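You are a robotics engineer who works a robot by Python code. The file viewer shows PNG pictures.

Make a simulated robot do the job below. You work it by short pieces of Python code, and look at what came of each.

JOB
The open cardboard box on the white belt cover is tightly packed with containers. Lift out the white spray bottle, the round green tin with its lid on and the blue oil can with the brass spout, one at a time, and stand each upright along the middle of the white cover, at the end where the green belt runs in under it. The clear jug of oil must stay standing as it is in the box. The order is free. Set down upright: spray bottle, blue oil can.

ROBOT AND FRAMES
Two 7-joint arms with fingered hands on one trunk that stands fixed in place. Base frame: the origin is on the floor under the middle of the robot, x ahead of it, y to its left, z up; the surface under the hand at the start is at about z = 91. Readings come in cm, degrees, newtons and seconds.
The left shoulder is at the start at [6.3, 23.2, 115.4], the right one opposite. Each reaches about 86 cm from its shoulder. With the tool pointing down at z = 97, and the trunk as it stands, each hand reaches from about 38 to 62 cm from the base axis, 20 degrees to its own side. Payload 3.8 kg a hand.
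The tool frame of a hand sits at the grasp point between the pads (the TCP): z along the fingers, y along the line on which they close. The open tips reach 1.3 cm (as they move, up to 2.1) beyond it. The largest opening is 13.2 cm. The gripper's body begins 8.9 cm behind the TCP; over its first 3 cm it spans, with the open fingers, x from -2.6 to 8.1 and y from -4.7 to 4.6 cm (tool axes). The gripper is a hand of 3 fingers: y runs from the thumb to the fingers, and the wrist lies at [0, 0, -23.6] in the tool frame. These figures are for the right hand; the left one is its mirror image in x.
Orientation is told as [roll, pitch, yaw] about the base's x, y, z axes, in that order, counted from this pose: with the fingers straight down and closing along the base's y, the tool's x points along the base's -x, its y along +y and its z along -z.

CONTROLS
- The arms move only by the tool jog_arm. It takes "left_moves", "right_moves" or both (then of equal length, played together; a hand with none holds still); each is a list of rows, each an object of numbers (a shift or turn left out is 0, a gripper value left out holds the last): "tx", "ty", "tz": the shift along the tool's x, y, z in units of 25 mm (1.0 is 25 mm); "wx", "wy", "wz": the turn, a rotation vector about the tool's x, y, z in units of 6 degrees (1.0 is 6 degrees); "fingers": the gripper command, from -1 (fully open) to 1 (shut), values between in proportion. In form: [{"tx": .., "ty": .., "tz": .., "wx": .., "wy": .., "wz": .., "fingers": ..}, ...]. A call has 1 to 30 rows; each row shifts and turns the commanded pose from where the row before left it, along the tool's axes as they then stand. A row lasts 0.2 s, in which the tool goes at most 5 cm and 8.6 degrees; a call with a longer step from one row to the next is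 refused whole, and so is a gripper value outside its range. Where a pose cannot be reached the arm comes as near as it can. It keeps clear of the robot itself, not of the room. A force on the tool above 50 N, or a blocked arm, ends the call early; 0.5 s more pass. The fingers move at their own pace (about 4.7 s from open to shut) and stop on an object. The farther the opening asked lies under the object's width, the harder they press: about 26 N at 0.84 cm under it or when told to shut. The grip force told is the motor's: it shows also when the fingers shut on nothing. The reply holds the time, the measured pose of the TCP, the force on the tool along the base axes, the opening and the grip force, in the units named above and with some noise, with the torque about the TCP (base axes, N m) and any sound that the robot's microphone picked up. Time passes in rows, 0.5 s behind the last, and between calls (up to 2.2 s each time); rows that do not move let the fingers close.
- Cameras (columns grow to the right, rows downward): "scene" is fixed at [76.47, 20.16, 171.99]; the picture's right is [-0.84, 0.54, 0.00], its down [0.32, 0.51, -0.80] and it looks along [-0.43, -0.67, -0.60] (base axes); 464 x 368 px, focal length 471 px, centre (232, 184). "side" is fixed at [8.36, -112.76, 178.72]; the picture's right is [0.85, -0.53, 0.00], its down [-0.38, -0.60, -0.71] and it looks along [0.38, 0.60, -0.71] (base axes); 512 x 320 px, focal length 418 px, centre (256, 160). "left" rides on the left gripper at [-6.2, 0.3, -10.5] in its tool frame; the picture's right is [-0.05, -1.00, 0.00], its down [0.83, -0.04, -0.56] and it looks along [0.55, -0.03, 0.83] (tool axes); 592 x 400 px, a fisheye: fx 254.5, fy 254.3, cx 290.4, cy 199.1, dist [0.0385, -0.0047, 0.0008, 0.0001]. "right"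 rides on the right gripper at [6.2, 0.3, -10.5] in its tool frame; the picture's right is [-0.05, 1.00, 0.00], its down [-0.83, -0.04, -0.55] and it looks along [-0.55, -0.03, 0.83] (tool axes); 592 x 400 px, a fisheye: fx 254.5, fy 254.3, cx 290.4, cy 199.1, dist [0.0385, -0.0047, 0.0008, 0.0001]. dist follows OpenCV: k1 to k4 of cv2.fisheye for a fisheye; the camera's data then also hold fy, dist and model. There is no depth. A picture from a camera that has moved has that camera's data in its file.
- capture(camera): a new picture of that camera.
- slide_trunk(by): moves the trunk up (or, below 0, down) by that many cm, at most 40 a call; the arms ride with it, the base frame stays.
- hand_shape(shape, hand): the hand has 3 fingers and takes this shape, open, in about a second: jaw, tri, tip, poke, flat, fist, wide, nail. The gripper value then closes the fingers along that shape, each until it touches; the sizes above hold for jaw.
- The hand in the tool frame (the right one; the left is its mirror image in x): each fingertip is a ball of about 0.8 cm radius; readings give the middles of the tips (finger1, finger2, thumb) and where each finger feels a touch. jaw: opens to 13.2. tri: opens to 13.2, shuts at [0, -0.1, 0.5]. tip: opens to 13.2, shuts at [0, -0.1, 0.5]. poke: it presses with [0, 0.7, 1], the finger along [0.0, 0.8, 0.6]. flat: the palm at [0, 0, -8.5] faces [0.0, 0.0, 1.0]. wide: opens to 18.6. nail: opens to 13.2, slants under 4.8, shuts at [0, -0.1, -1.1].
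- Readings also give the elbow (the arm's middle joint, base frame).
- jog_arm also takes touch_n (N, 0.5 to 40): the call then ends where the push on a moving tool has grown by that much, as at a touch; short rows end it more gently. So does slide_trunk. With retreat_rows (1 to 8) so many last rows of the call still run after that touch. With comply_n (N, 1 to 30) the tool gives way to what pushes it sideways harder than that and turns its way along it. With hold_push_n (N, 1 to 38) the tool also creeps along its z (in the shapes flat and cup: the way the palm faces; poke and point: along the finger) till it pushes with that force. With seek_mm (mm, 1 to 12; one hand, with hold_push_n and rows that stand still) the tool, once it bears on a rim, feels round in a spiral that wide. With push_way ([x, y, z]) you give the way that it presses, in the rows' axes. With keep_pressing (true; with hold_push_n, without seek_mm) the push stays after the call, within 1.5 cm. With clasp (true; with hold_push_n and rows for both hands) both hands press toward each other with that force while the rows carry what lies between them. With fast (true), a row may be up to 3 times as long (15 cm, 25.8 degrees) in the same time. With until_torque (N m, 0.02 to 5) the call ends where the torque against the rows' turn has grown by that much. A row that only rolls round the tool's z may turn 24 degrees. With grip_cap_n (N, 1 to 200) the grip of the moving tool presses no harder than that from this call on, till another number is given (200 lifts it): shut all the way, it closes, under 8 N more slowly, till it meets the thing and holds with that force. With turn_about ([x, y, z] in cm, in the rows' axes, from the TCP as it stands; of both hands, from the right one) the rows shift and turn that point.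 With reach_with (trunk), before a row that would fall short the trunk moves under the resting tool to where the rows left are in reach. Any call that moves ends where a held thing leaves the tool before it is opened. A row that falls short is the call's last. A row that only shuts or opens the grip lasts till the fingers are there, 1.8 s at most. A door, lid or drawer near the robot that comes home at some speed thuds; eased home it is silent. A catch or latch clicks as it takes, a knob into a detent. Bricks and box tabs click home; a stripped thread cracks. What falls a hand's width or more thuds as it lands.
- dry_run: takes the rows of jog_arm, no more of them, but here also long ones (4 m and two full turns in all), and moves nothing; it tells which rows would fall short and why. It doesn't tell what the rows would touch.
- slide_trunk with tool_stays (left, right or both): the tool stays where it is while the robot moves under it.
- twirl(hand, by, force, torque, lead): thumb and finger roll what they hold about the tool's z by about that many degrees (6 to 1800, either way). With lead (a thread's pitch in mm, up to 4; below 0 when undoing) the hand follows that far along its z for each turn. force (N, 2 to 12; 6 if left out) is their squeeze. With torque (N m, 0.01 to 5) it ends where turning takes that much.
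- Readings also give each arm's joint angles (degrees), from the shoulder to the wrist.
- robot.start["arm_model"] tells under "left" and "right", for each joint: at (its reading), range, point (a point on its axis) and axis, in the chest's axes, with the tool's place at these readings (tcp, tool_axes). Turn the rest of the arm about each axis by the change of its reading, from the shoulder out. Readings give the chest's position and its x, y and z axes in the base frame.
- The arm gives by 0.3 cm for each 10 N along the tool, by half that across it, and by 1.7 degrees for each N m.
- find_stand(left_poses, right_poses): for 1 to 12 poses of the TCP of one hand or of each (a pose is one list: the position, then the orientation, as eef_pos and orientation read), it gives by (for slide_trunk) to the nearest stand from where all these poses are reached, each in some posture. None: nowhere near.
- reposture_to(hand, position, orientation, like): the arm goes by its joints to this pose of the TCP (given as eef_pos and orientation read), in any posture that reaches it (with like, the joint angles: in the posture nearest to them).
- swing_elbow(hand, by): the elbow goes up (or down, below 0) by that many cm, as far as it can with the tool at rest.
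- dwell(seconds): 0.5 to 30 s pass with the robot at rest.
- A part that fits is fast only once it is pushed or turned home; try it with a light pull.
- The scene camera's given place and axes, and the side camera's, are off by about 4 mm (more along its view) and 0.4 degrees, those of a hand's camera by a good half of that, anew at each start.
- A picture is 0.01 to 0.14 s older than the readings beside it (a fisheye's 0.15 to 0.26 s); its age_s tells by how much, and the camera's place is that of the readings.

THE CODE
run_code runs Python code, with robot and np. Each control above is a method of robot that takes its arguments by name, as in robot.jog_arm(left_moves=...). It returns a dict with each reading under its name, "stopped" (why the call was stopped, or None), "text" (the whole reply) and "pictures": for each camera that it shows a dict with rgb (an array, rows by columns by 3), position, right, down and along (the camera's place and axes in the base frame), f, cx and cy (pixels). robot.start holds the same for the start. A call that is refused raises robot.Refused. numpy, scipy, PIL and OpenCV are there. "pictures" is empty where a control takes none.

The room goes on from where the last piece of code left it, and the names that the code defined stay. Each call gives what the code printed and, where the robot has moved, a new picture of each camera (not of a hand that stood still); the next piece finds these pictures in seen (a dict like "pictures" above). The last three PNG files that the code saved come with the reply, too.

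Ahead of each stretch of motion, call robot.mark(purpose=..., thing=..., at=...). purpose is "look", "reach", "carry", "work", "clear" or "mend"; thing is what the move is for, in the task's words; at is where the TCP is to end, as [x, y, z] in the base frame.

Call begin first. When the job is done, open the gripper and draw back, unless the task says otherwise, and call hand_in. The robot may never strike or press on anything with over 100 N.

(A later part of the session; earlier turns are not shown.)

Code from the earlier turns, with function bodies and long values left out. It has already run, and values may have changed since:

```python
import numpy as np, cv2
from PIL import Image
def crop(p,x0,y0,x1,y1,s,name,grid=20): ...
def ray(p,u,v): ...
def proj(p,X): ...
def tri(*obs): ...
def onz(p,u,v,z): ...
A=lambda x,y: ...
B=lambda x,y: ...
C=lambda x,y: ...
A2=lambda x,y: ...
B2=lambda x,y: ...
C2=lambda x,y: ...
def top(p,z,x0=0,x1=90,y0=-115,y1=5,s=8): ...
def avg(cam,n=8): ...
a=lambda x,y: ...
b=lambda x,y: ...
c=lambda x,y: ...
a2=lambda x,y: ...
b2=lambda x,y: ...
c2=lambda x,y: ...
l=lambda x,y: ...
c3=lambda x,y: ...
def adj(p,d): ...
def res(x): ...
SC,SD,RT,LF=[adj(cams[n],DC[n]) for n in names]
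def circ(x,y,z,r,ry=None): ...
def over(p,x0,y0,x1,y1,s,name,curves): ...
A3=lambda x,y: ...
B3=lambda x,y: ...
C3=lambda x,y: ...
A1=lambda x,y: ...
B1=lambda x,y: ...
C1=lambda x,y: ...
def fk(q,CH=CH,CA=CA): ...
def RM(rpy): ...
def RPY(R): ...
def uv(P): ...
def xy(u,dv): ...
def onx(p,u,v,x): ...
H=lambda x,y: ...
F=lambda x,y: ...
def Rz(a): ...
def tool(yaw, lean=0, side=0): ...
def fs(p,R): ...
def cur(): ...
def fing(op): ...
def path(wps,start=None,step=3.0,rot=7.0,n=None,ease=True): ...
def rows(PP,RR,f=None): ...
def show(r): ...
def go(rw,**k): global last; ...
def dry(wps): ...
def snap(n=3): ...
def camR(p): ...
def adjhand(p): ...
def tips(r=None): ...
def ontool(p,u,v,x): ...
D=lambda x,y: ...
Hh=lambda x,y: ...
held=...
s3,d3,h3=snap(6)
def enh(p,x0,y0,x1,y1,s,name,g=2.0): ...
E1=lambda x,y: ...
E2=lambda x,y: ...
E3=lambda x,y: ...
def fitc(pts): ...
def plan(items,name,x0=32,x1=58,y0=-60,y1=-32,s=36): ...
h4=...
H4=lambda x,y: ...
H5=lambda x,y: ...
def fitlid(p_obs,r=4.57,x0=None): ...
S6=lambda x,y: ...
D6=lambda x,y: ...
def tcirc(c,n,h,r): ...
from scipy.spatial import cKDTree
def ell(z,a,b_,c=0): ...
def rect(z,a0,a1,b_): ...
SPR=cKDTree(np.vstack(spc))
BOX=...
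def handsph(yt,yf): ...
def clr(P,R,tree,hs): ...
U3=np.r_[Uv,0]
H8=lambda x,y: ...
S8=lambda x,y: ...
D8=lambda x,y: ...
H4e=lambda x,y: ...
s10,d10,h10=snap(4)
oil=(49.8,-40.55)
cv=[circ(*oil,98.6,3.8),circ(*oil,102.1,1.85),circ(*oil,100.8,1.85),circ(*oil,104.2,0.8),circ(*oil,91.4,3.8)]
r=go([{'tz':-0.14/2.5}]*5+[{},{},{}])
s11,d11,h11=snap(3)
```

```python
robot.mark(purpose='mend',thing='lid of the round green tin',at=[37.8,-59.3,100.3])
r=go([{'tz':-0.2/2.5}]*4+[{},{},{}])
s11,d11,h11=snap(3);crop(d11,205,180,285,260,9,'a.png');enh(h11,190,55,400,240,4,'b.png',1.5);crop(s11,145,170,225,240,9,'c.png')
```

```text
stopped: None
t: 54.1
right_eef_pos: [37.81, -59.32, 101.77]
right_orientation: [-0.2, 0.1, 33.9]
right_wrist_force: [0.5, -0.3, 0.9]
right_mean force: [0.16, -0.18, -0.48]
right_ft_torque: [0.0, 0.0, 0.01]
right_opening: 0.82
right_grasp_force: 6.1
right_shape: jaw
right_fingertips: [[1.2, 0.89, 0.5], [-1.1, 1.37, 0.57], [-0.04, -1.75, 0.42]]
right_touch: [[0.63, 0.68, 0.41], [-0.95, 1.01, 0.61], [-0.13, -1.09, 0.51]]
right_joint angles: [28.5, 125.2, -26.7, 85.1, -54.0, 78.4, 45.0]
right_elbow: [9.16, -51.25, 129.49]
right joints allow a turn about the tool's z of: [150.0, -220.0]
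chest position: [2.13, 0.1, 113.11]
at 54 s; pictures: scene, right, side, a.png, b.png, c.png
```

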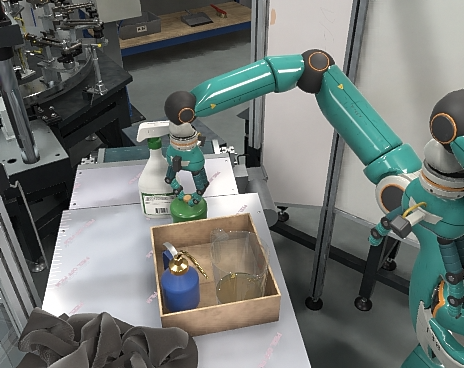

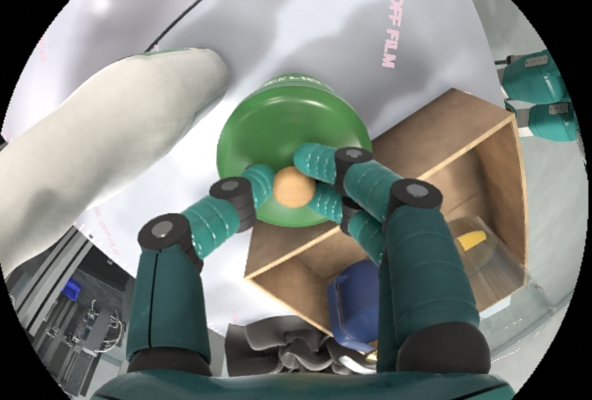

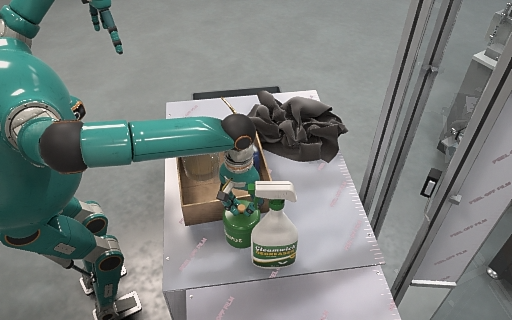

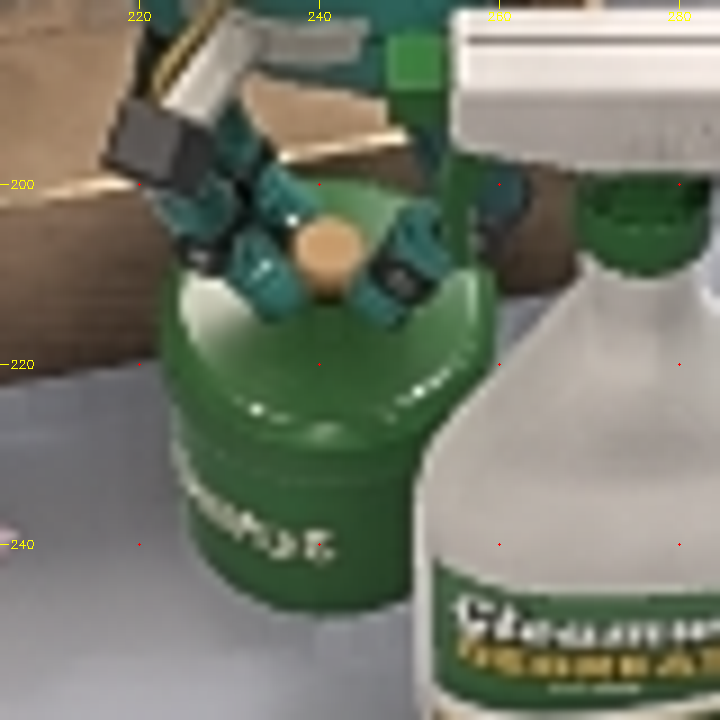

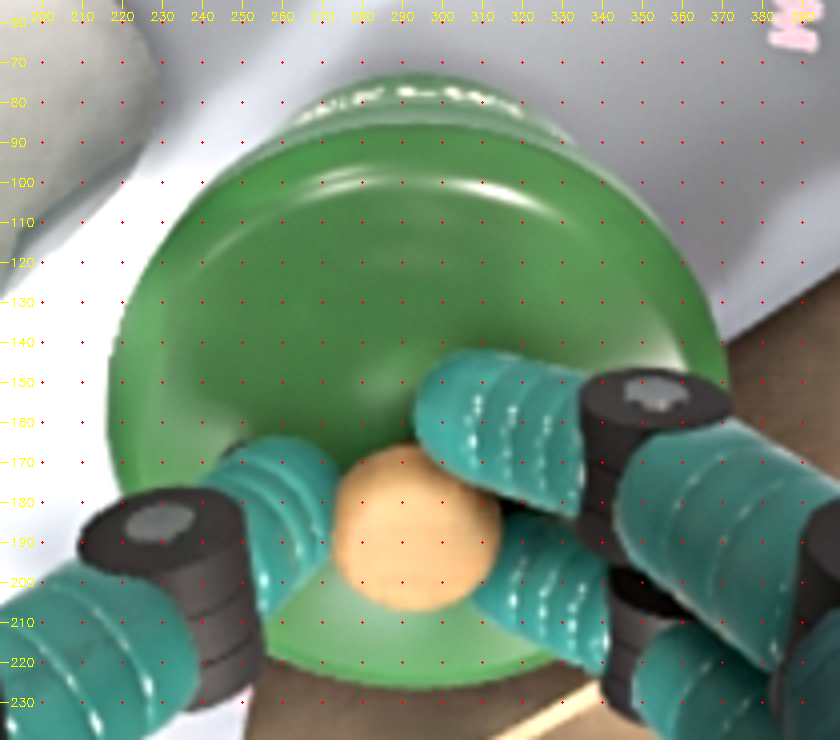

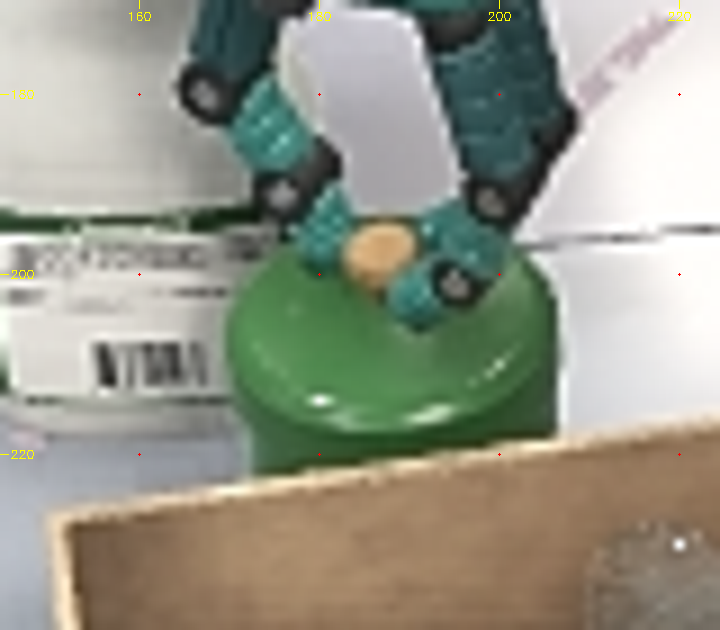

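```python
r=go([{}]*10,hold_push_n=15)
s12,d12,h12=snap(3);crop(d12,205,180,285,260,9,'a.png');enh(h12,190,55,400,240,4,'b.png',1.5);crop(s12,145,170,225,240,9,'c.png')
```

```text
stopped: None
t: 56.3
right_eef_pos: [37.95, -59.34, 100.69]
right_orientation: [-0.9, -0.1, 34.0]
right_wrist_force: [-1.8, -0.5, 14.6]
right_mean force: [-1.65, -0.93, 11.02]
right_ft_torque: [-0.03, -0.08, 0.01]
right_opening: 0.88
right_grasp_force: 8.5
right_shape: jaw
right_fingertips: [[1.19, 0.85, 0.42], [-1.1, 1.37, 0.57], [-0.04, -1.75, 0.42]]
right_touch: [[0.58, 0.52, 0.4], [-0.86, 1.1, 1.04], [-0.01, -1.48, 1.02]]
right_joint angles: [28.3, 124.9, -27.7, 86.2, -54.6, 76.2, 45.5]
right_elbow: [9.33, -51.43, 129.42]
right joints allow a turn about the tool's z of: [150.0, -220.0]
chest position: [2.17, 0.06, 113.02]
heard: snap
at 56 s; pictures: scene, right, side, a.png, b.png, c.png
```

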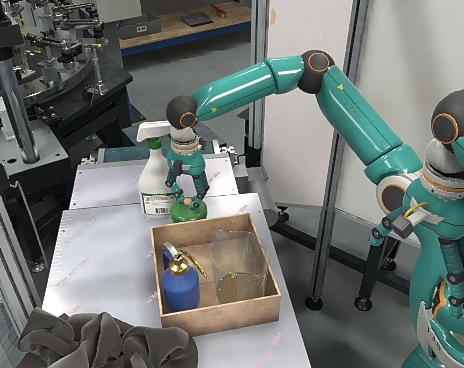

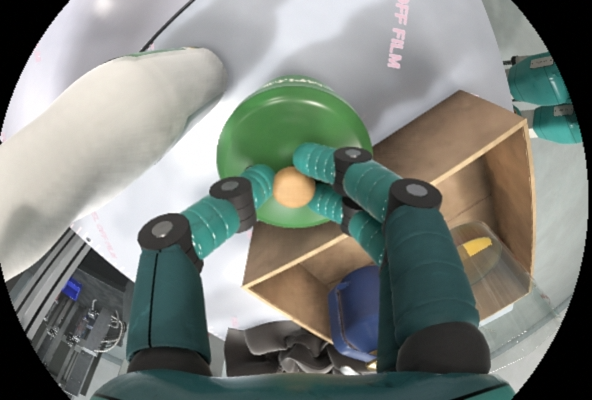

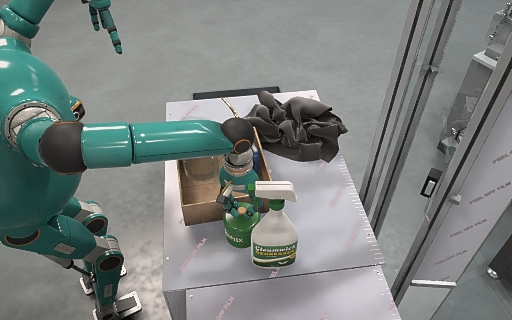

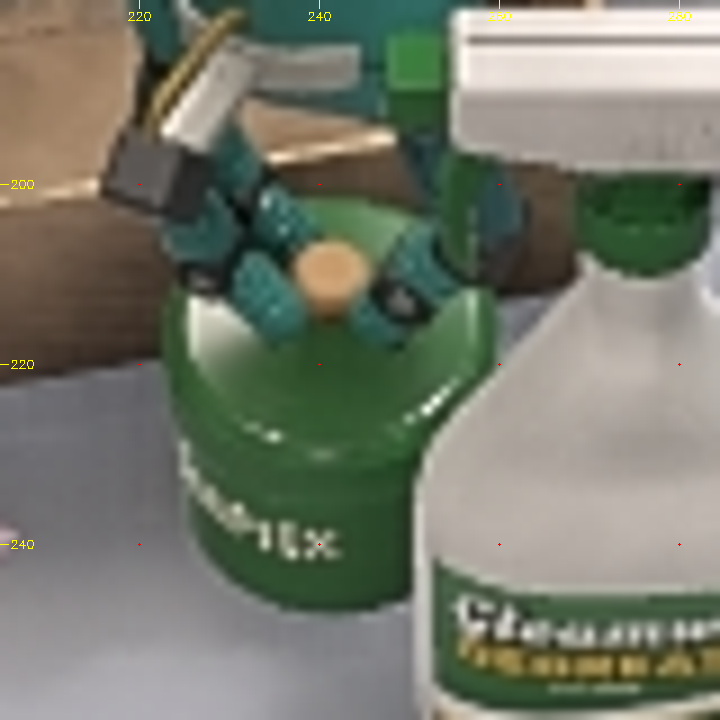

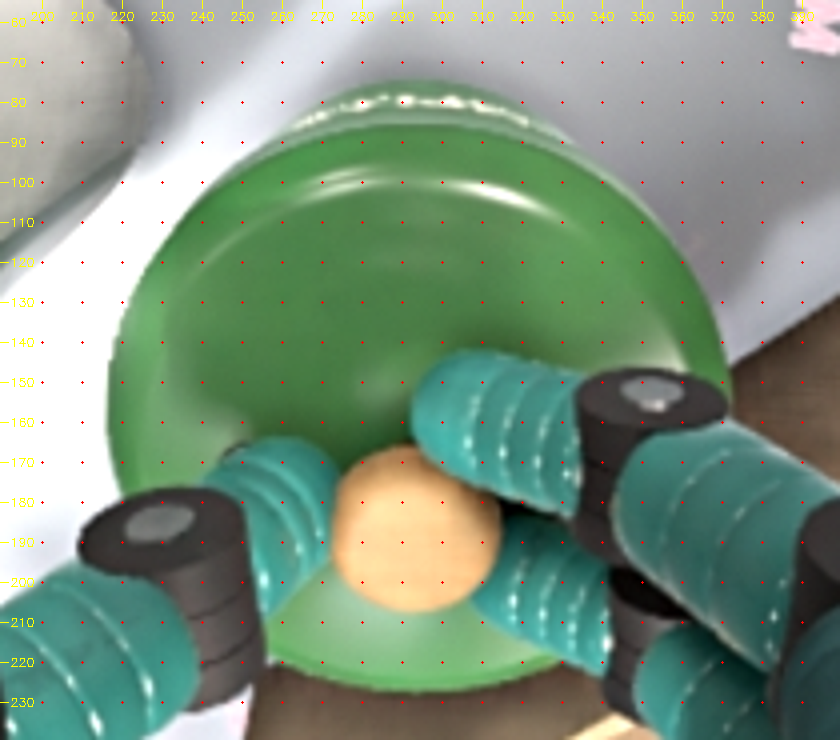

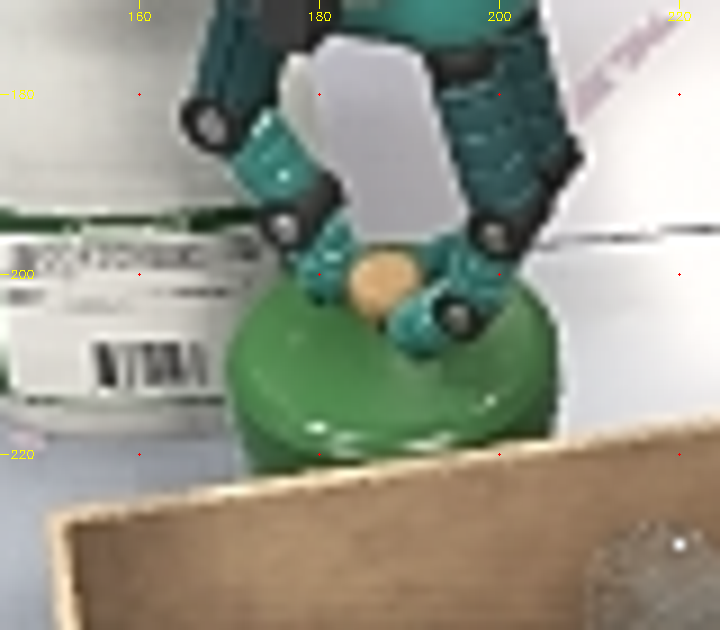

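```python
robot.mark(purpose='clear',thing='round green tin',at=[37.8,-59.3,103.5])
r=go([{'fingers':fing(4.0)},{'tz':-0.4/2.5},{'tz':-0.9/2.5},{'tz':-1.1/2.5,'fingers':fing(6.0)},{'tz':-1.0/2.5}],grip_cap_n=200)
print('spout',[tuple(onx(*C3(*q),49.92)[1:]) for q in[(365,760),(395,805),(440,842),(500,868),(580,882),(680,889),(780,887),(885,877)]])
print('spout',[tuple(onx(*E3(*q),49.92)[1:]) for q in[(100,420),(50,448),(2,488)]])
```

```text
stopped: None
t: 58.7
right_eef_pos: [37.73, -59.34, 103.42]
right_orientation: [-0.3, 0.0, 34.0]
right_wrist_force: [-0.6, 0.0, -0.8]
right_ft_torque: [0.03, -0.02, -0.01]
right_opening: 5.97
right_grasp_force: 0.0
right_shape: jaw
right_fingertips: [[1.28, 3.78, 0.48], [-1.18, 3.72, 0.45], [0.03, -3.88, 0.42]]
right_joint angles: [28.7, 126.2, -25.7, 84.0, -53.2, 80.4, 44.4]
right_elbow: [9.18, -50.79, 130.17]
right joints allow a turn about the tool's z of: [140.0, -220.0]
chest position: [2.21, 0.11, 113.13]
spout [(np.float64(-39.91), np.float64(105.55)), (np.float64(-39.11), np.float64(107.0)), (np.float64(-38.05), np.float64(108.15)), (np.float64(-36.72), np.float64(108.96)), (np.float64(-35.02), np.float64(109.43)), (np.float64(-32.93), np.float64(109.73)), (np.float64(-30.84), np.float64(109.81)), (np.float64(-28.61), np.float64(109.7))]
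spout [(np.float64(-40.86), np.float64(105.17)), (np.float64(-40.13), np.float64(106.64)), (np.float64(-38.37), np.float64(107.51))]
at 59 s; pictures: scene, right, side
```

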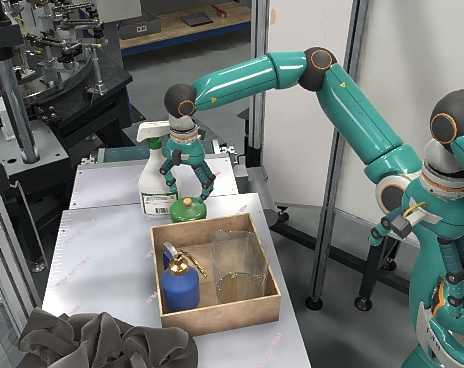

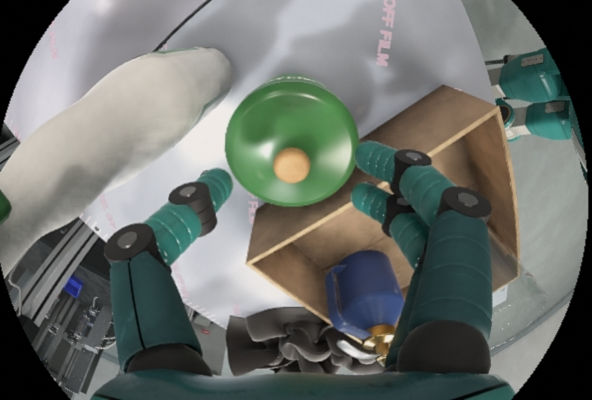

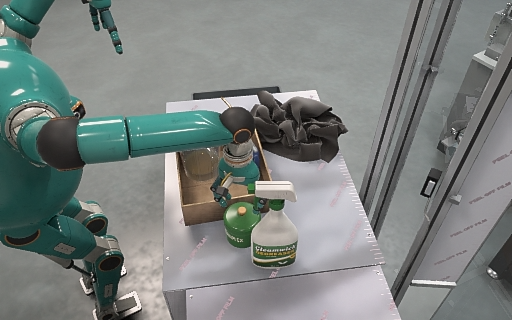

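```python
oil=np.array([49.92,-40.6]);LN=8
Ro=tool(90,LN);Go=np.r_[oil,101.55]-0.5*Ro[:,2]
sd_=np.linspace(0,12.2,40);spout=np.c_[np.full(40,oil[0]),oil[1]+sd_,np.interp(sd_,[0,.7,1.5,2.55,3.9,5.6,7.7,9.8,12],[104,105.5,107,108.15,109,109.45,109.7,109.8,109.7])+.3]
hnd=np.array([[oil[0]+dx,oil[1]-6.2,z] for dx in(-.7,.7) for z in np.arange(93,104,.5)]+[[oil[0]+dx,oil[1]-d,104.2] for dx in(-.7,.7) for d in np.arange(0,6,.5)])
can=np.vstack([circ(*oil,z,np.interp(z,[98.4,101],[3.85,1.8])) for z in np.arange(91.35,102.3,.5)]+[spout,hnd]);CAN=cKDTree(can)
tn=np.array([37.9,-59.3]);TIN=cKDTree(np.vstack([circ(*tn,z,4.57) for z in np.arange(91,98.6,.5)]+[circ(*tn,98.9,3),circ(*tn,100.9,1)]))
JUG=cKDTree(np.vstack([circ(39.9,-33.7,z,5.8) for z in np.arange(91,106.5,.5)]+[np.array([[x,y,105] for x in(38.6,40.9) for y in np.arange(-44.1,-39,.5)])]))
cl=(can-Go)@Ro
P,R=cur()
PPa,RRa=path([([42.5,-53,106.5],tool(52,2)),([49.6,-46,107.5],tool(86,7)),(Go+[0,-1.2,3.6],Ro)],step=1.8,rot=5)
print(len(PPa),[min(clr(p,R_,T_,handsph(3.9,3.8)) for p,R_ in zip(PPa,RRa)) for T_ in(SPR,CAN,JUG,BOX)],robot.dry_run(right_moves=rows(PPa,RRa))['text'])
for u_,dv in[(38.3,3.7),(38.6,4.2)]:
  for yaw in(120,135,150):
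    Rq=tool(yaw,LN);Q=np.r_[xy(u_,dv),101.2]-0.5*Rq[:,2]
    print(u_,dv,yaw,'hand-spray',min(clr(Q+[0,0,h],Rq,SPR,handsph(3.6,3.5)) for h in range(11)),'can',[T_.query(Q+cl@Rq.T)[0].min().round(2) for T_ in(SPR,TIN,BOX)])
    dry([(Go,Ro),(Go+[0,0,10],Ro),(Q-1.5*U3+[0,0,10.2],Rq),(Q+[0,0,7],Rq),(Q,Rq)])
```

```text
20 [np.float64(2.2), np.float64(2.35), np.float64(1.89), np.float64(3.93)] every row is in reach
right fingertips at the last pose, as now bent (base frame): [[46.2, -43.0, 105.3], [46.3, -40.6, 105.0], [53.9, -41.8, 105.2]]
38.3 3.7 120 hand-spray 0.42 can [np.float64(1.95), np.float64(1.78), np.float64(2.81)]
every row is in reach
right fingertips at the last pose, as now bent (base frame): [[44.6, -66.4, 101.2], [43.5, -64.3, 100.9], [50.6, -61.5, 101.2]]
38.3 3.7 135 hand-spray 0.28 can [np.float64(1.96), np.float64(1.79), np.float64(2.81)]
every row is in reach
right fingertips at the last pose, as now bent (base frame): [[45.4, -67.0, 101.2], [43.8, -65.3, 100.9], [50.0, -60.7, 101.2]]
38.3 3.7 150 hand-spray -0.08 can [np.float64(1.95), np.float64(1.78), np.float64(2.81)]
every row is in reach
right fingertips at the last pose, as now bent (base frame): [[46.4, -67.4, 101.2], [44.4, -66.1, 100.9], [49.2, -60.1, 101.2]]
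38.6 4.2 120 hand-spray 0.25 can [np.float64(1.82), np.float64(2.3), np.float64(3.21)]
every row is in reach
right fingertips at the last pose, as now bent (base frame): [[44.9, -66.9, 101.2], [43.8, -64.8, 100.9], [51.0, -62.0, 101.2]]
38.6 4.2 135 hand-spray 0.25 can [np.float64(1.83), np.float64(2.29), np.float64(3.21)]
every row is in reach
right fingertips at the last pose, as now bent (base frame): [[45.8, -67.5, 101.2], [44.1, -65.7, 100.9], [50.4, -61.2, 101.2]]
38.6 4.2 150 hand-spray -0.2 can [np.float64(1.82), np.float64(2.3), np.float64(3.21)]
every row is in reach
right fingertips at the last pose, as now bent (base frame): [[46.7, -67.9, 101.2], [44.7, -66.6, 100.9], [49.5, -60.6, 101.2]]
at 59 s; pictures: scene, side
```

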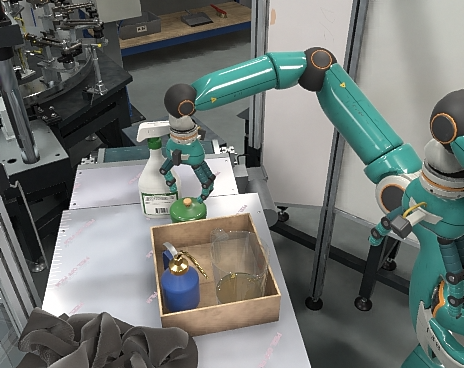

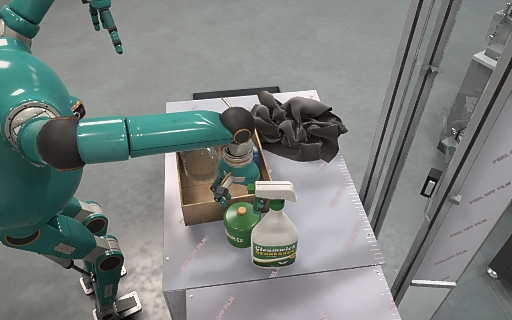

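```python
hh=adjhand(seen['right'])
print('op6',ontool(hh,128,241,1.05),ontool(hh,465,199,2.25),'op3.7',ontool(hh,141,235,1.05),ontool(hh,445,193,2.25))
def handsph2(y):
    s=[];m=np.interp(y,[1.5,2.6,3.8,5.1],[4.3,5.0,5.6,6.1])
    for x in(1.2,-1.2):s+=[(x,y,.5,.85),(x,y+1.4,-1.3,1),(x,(y+1.4+m)/2,-3,1),(x,m,-4.8,1.2),(x,(m+3.7)/2,-7,1.15)]
    s+=[(0,-y-.1,.4,.85),(0,-y-.9,-1.4,1),(0,-(y+.9+m)/2,-3,1),(0,-m-.2,-4.8,1.2),(0,-4.6,-7,1.15)]
    return np.vstack([s,handsph(5,5)[17:]])
for u_,dv in[(37.6,4),(38,4.5),(38,5.2)]:
  for yaw in(90,100,110,120,135,150):
    Rq=tool(yaw,LN);Q=np.r_[xy(u_,dv),101.2]-0.5*Rq[:,2]
    print(u_,dv,yaw,'hand-spray',[float(clr(Q+[0,0,h],Rq,SPR,handsph2(2.4))) for h in(0,3,6,9)],'open',clr(Q,Rq,SPR,handsph2(3.5)),'can',[float(T_.query(Q+cl@Rq.T)[0].min().round(2)) for T_ in(SPR,TIN,BOX)],'spout tip',uv(Q+((spout[-1]-Go)@Ro)@Rq.T))
```

```text
op6 [ 1.05 -5.61 -4.86] [ 2.25  5.27 -4.92] op3.7 [ 1.05 -5.21 -4.54] [ 2.25  4.73 -4.55]
37.6 4 90 hand-spray [2.3, 2.09, 2.73, 3.91] open 2.18 can [2.15, 2.12, 2.19] spout tip [26.49 -1.04]
37.6 4 100 hand-spray [2.29, 2.83, 3.02, 3.32] open 1.58 can [2.71, 2.12, 2.19] spout tip [27.53 -2.89]
37.6 4 110 hand-spray [1.96, 2.53, 2.47, 2.78] open 1.13 can [2.71, 2.11, 2.19] spout tip [28.88 -4.54]
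37.6 4 120 hand-spray [1.6, 2.2, 2.14, 2.37] open 0.87 can [2.71, 2.12, 2.19] spout tip [30.5  -5.92]
37.6 4 135 hand-spray [1.52, 2.25, 2.19, 2.0] open 0.87 can [2.72, 2.11, 2.19] spout tip [33.31 -7.42]
37.6 4 150 hand-spray [1.15, 1.81, 1.76, 1.95] open 0.59 can [2.71, 2.12, 2.19] spout tip [36.41 -8.14]
38 4.5 90 hand-spray [2.2, 1.99, 2.65, 3.55] open 1.83 can [2.22, 2.59, 2.71] spout tip [26.89 -0.54]
38 4.5 100 hand-spray [2.0, 2.65, 2.66, 2.98] open 1.26 can [2.48, 2.59, 2.71] spout tip [27.93 -2.39]
38 4.5 110 hand-spray [1.66, 2.24, 2.18, 2.44] open 0.84 can [2.49, 2.59, 2.72] spout tip [29.28 -4.04]
38 4.5 120 hand-spray [1.36, 2.01, 1.95, 2.03] open 0.62 can [2.48, 2.59, 2.71] spout tip [30.9  -5.42]
38 4.5 135 hand-spray [1.38, 2.01, 1.96, 1.66] open 0.71 can [2.49, 2.59, 2.72] spout tip [33.71 -6.92]
38 4.5 150 hand-spray [0.93, 1.64, 1.6, 1.6] open 0.37 can [2.48, 2.59, 2.71] spout tip [36.81 -7.64]
38 5.2 90 hand-spray [2.52, 2.44, 3.03, 3.68] open 1.91 can [2.73, 3.29, 2.96] spout tip [26.89  0.16]
38 5.2 100 hand-spray [2.16, 2.84, 2.79, 3.06] open 1.37 can [2.73, 3.29, 2.96] spout tip [27.93 -1.69]
38 5.2 110 hand-spray [1.82, 2.46, 2.4, 2.52] open 1.0 can [2.74, 3.29, 2.97] spout tip [29.28 -3.34]
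38 5.2 120 hand-spray [1.61, 2.34, 2.28, 2.1] open 0.84 can [2.73, 3.29, 2.96] spout tip [30.9  -4.72]
38 5.2 135 hand-spray [1.52, 2.18, 2.14, 1.73] open 0.9 can [2.74, 3.29, 2.96] spout tip [33.71 -6.22]
38 5.2 150 hand-spray [1.18, 1.98, 1.97, 1.68] open 0.64 can [2.73, 3.29, 2.96] spout tip [36.81 -6.94]
at 59 s; pictures: none, as the robot has not moved
```

```python
robot.mark(purpose='reach',thing='blue oil can',at=[float(x) for x in Go.round(1)])
r=go(rows(PPa,RRa));print(np.round(tips(),2))
s13,d13,h13=snap(3)
cv=[circ(*oil,98.4,3.85),circ(*oil,102.2,1.8),circ(*oil,101.0,1.8),spout-[0,0,.3]]+[circ(*t,0.8) for t in tips()]
over(h13,150,80,450,400,3,'a.png',cv);over(s13,140,170,230,315,7,'b.png',cv);over(d13,205,70,285,190,8,'c.png',cv)
```

```text
stopped: None
t: 62.9
right_eef_pos: [49.88, -41.91, 105.58]
right_orientation: [0.2, 7.7, 89.8]
right_wrist_force: [-0.2, 0.5, -0.2]
right_ft_torque: [-0.02, -0.01, -0.01]
right_opening: 6.01
right_grasp_force: 0.0
right_shape: jaw
right_fingertips: [[1.28, 3.78, 0.48], [-1.18, 3.72, 0.45], [0.03, -3.88, 0.42]]
right_joint angles: [-25.8, 140.0, 40.9, 79.4, -57.8, 84.1, 16.4]
right_elbow: [20.79, -44.3, 131.67]
right joints allow a turn about the tool's z of: [160.0, -190.0]
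chest position: [2.1, 0.06, 113.32]
[[ 46.09 -43.23 105.29]
 [ 46.16 -40.79 104.99]
 [ 53.76 -42.01 105.15]]
at 63 s; pictures: scene, right, side, a.png, b.png, c.png
```

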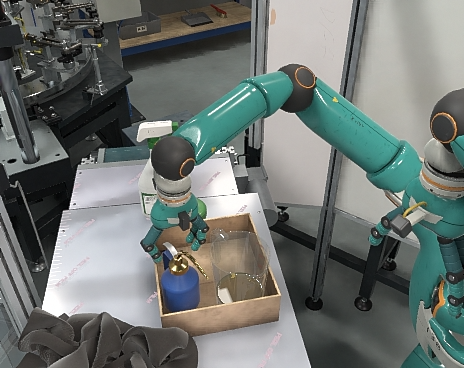

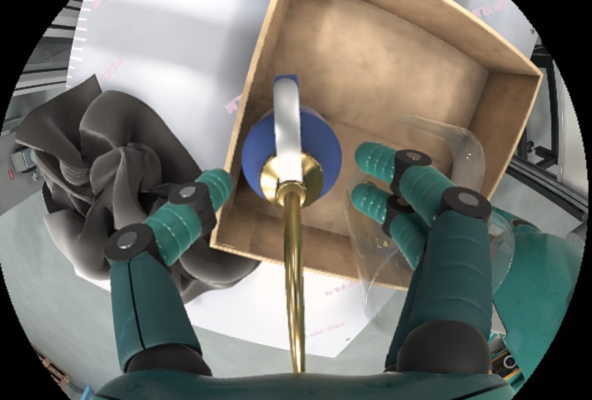

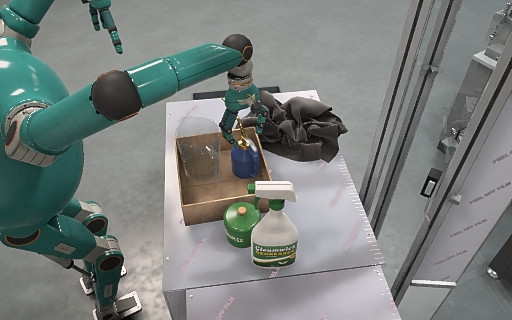

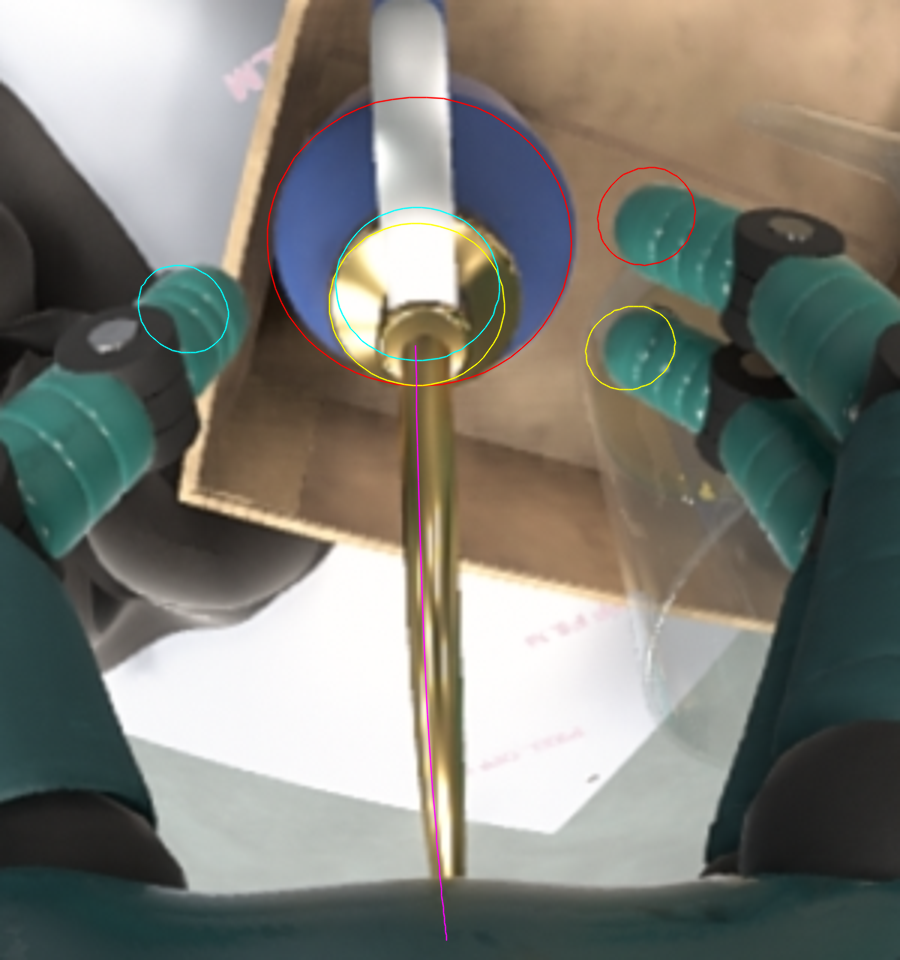

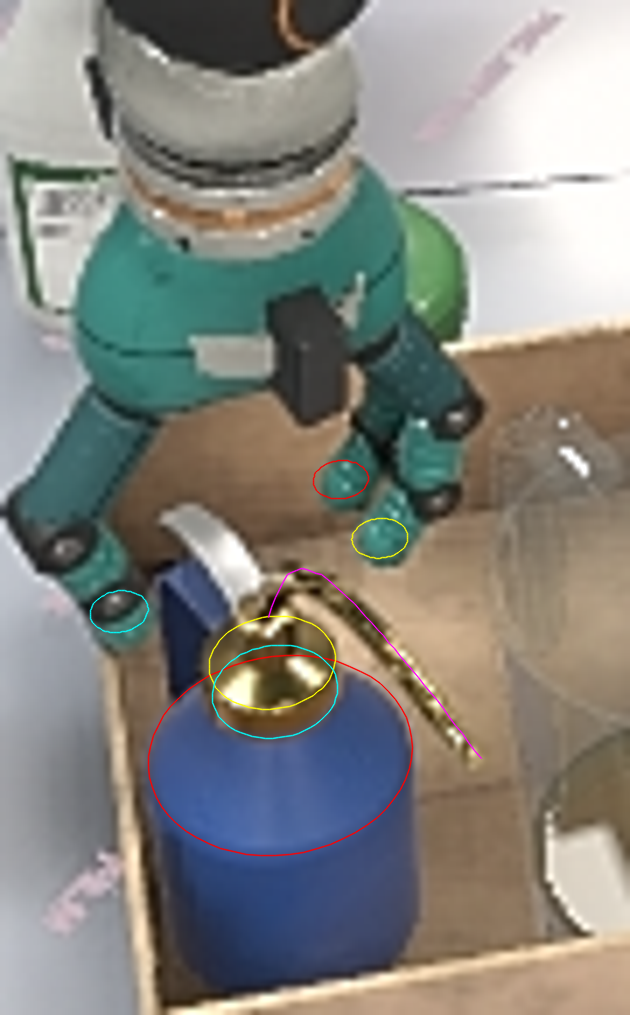

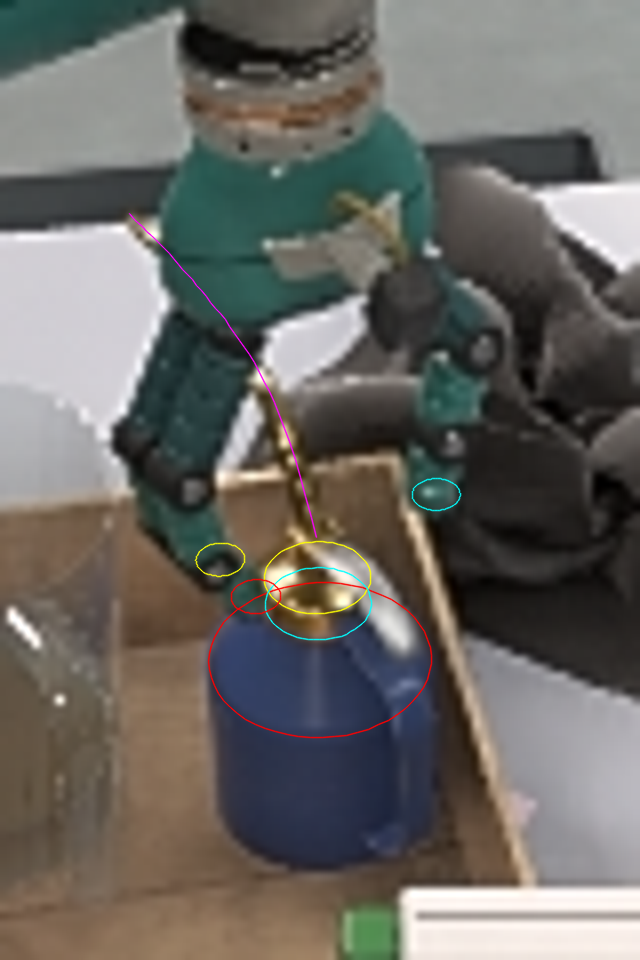

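```python
oil=np.array([49.88,-40.65]);Go=np.r_[oil,101.6]-0.5*Ro[:,2]
PP,RR=path([(Go+[0,-0.2,1.4],Ro),(Go,Ro)],step=0.8)
r=go(rows(PP,RR,fing(5.0)),touch_n=4);print(Go,np.round(tips(),2))
if not r['stopped']:
    P,R=cur();d=R.T@(Go-P)/2.5
    r=go([{'tx':float(d[0]),'ty':float(d[1]),'tz':float(d[2]),'fingers':1.0},{},{},{},{},{}],grip_cap_n=22);print(np.round(tips(),2))
    s14,d14,h14=snap(2);crop(h14,150,80,450,400,3,'a.png');crop(s14,140,190,230,315,7,'b.png');crop(d14,205,80,285,190,8,'c.png')
```

```text
stopped: None
t: 65.0
right_eef_pos: [50.03, -40.39, 102.11]
right_orientation: [0.1, 7.9, 90.1]
right_wrist_force: [0.7, -1.0, 0.3]
right_ft_torque: [0.02, 0.09, 0.02]
right_opening: 4.95
right_grasp_force: 0.1
right_shape: jaw
right_fingertips: [[1.15, 3.29, 0.47], [-1.18, 3.37, 0.58], [-0.04, -3.41, 0.38]]
right_touch: [-, [-1.63, 6.04, -3.88], -]
right_joint angles: [-28.1, 140.9, 40.0, 83.7, -58.2, 78.5, 19.6]
right_elbow: [21.57, -44.22, 131.01]
right joints allow a turn about the tool's z of: [150.0, -190.0]
chest position: [2.13, 0.05, 113.31]
[ 49.88       -40.58041345 102.09513403] [[ 46.74 -41.6  101.81]
 [ 46.66 -39.31 101.38]
 [ 53.44 -40.4  101.72]]
stopped: None
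t: 66.6
right_eef_pos: [49.9, -40.46, 102.16]
right_orientation: [0.0, 7.9, 90.1]
right_wrist_force: [-0.3, 0.8, -0.1]
right_mean force: [-0.23, 0.17, -0.02]
right_ft_torque: [0.0, 0.02, 0.01]
right_opening: 3.24
right_grasp_force: 15.7
right_shape: jaw
right_fingertips: [[1.23, 2.12, 0.47], [-1.12, 2.03, 0.51], [0.06, -2.78, 0.44]]
right_touch: [[0.91, 1.63, 0.53], [-0.87, 1.48, 0.63], [0.13, -2.07, 0.34]]
right_joint angles: [-27.9, 140.6, 39.9, 84.0, -58.5, 78.5, 19.6]
right_elbow: [21.55, -43.94, 130.88]
right joints allow a turn about the tool's z of: [150.0, -190.0]
chest position: [2.14, 0.05, 113.31]
[[ 47.78 -41.75 101.86]
 [ 47.87 -39.42 101.5 ]
 [ 52.68 -40.58 101.73]]
at 67 s; pictures: scene, right, side, a.png, b.png, c.png
```

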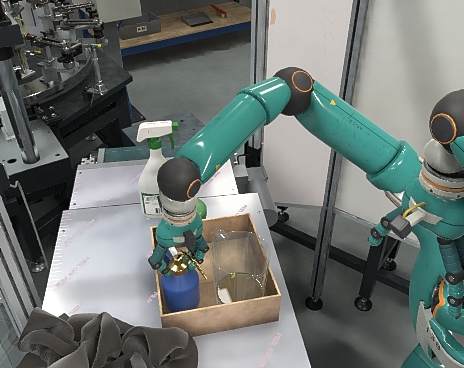

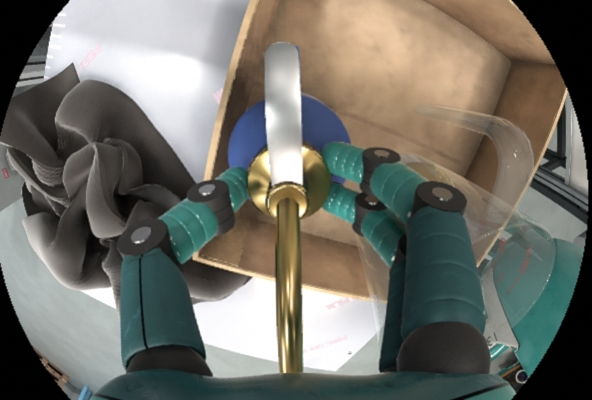

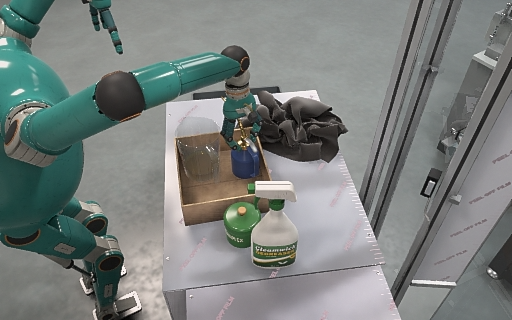

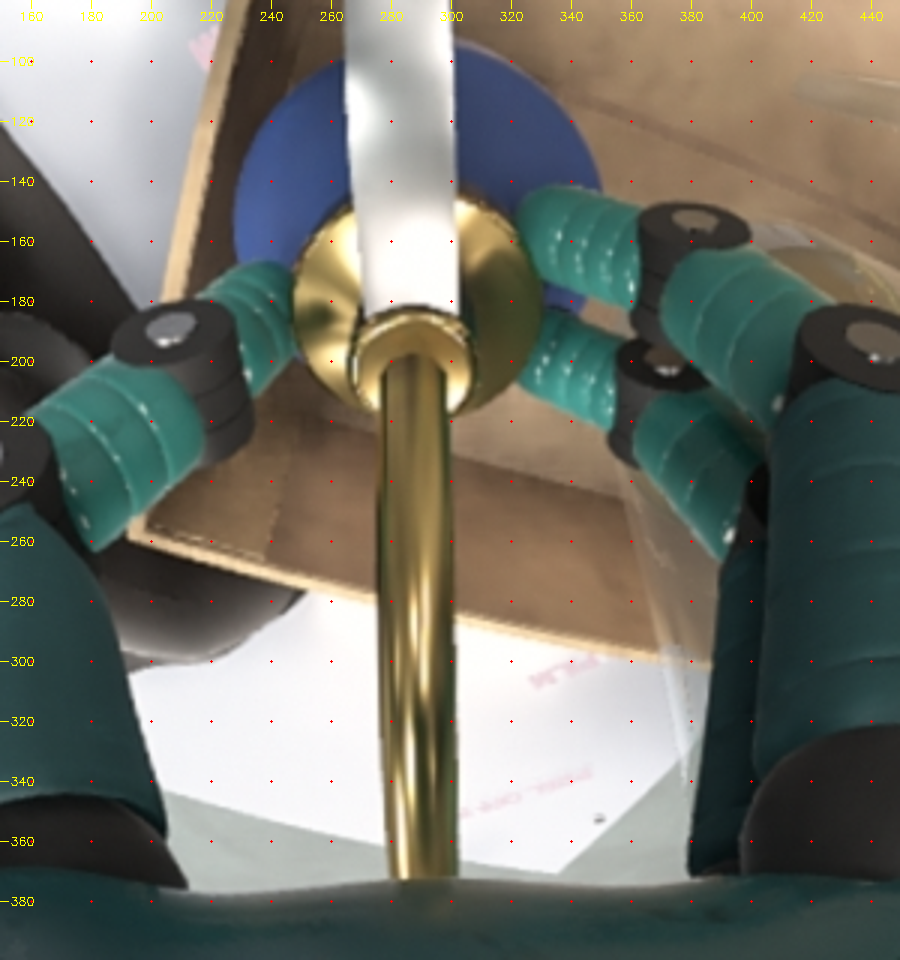

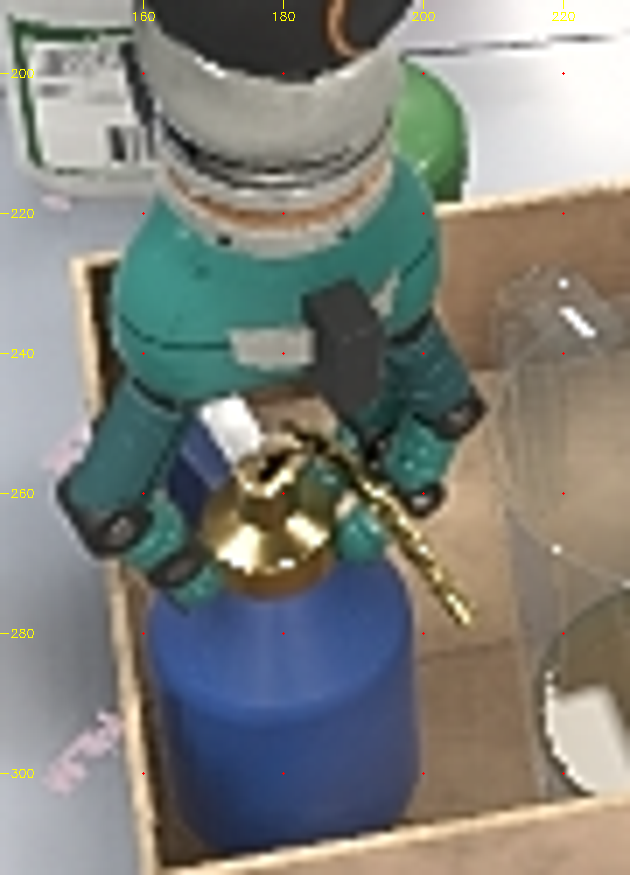

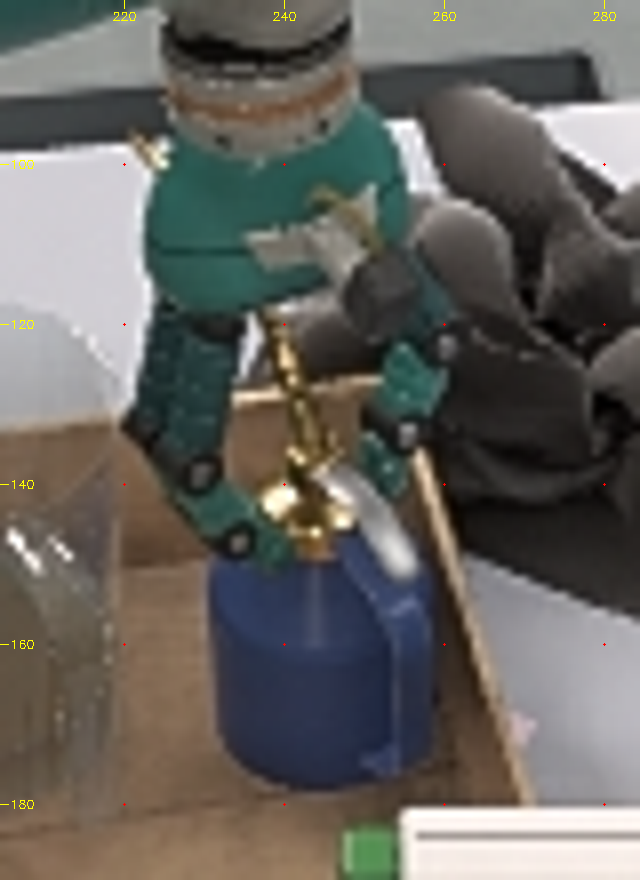

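```python
Go0,Ro0=cur();cl=(can-Go0)@Ro0
Rq=Rz(45)@Ro0;Q=np.r_[xy(37.8,4.5),91.0]-Rq@(Ro0.T@(np.r_[49.95,-40.6,91.35]-Go0))
robot.mark(purpose='carry',thing='blue oil can',at=[float(x) for x in Q.round(1)])
PP,RR=path([(Go0+[-0.3,-0.1,2.5],Ro0),(Go0+[-0.6,-0.6,10.2],Ro0)],step=1.4)
r=go(rows(PP,RR))
s15,d15,h15=snap(4)
cv=[held(c,Go0,Ro0) for c in(circ(49.95,-40.6,98.4,3.85),circ(49.95,-40.6,91.4,3.85),spout-[0,0,.3])]
over(s15,135,150,285,320,5,'a.png',cv);over(d15,165,50,285,200,6,'b.png',cv)
Image.fromarray(np.hstack([s3['rgb'][205:330,195:290],s15['rgb'][205:330,195:290]])).resize((190*6,125*6),Image.BICUBIC).save('c.png')
```

```text
stopped: None
t: 69.1
right_eef_pos: [49.19, -41.17, 112.31]
right_orientation: [0.0, 7.9, 90.1]
right_wrist_force: [-0.2, -0.4, -2.9]
right_ft_torque: [-0.01, 0.03, 0.01]
right_opening: 3.16
right_grasp_force: 22.6
right_shape: jaw
right_fingertips: [[1.23, 2.12, 0.47], [-1.12, 2.03, 0.51], [-0.05, -2.71, 0.41]]
right_touch: [[0.93, 1.54, 0.48], [-0.93, 1.45, 0.62], [0.09, -2.05, 0.34]]
right_joint angles: [-19.8, 141.5, 42.4, 74.3, -56.2, 93.3, 14.4]
right_elbow: [19.66, -43.27, 133.11]
right joints allow a turn about the tool's z of: [160.0, -190.0]
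chest position: [2.15, 0.04, 113.3]
at 69 s; pictures: scene, right, side, a.png, b.png, c.png
```

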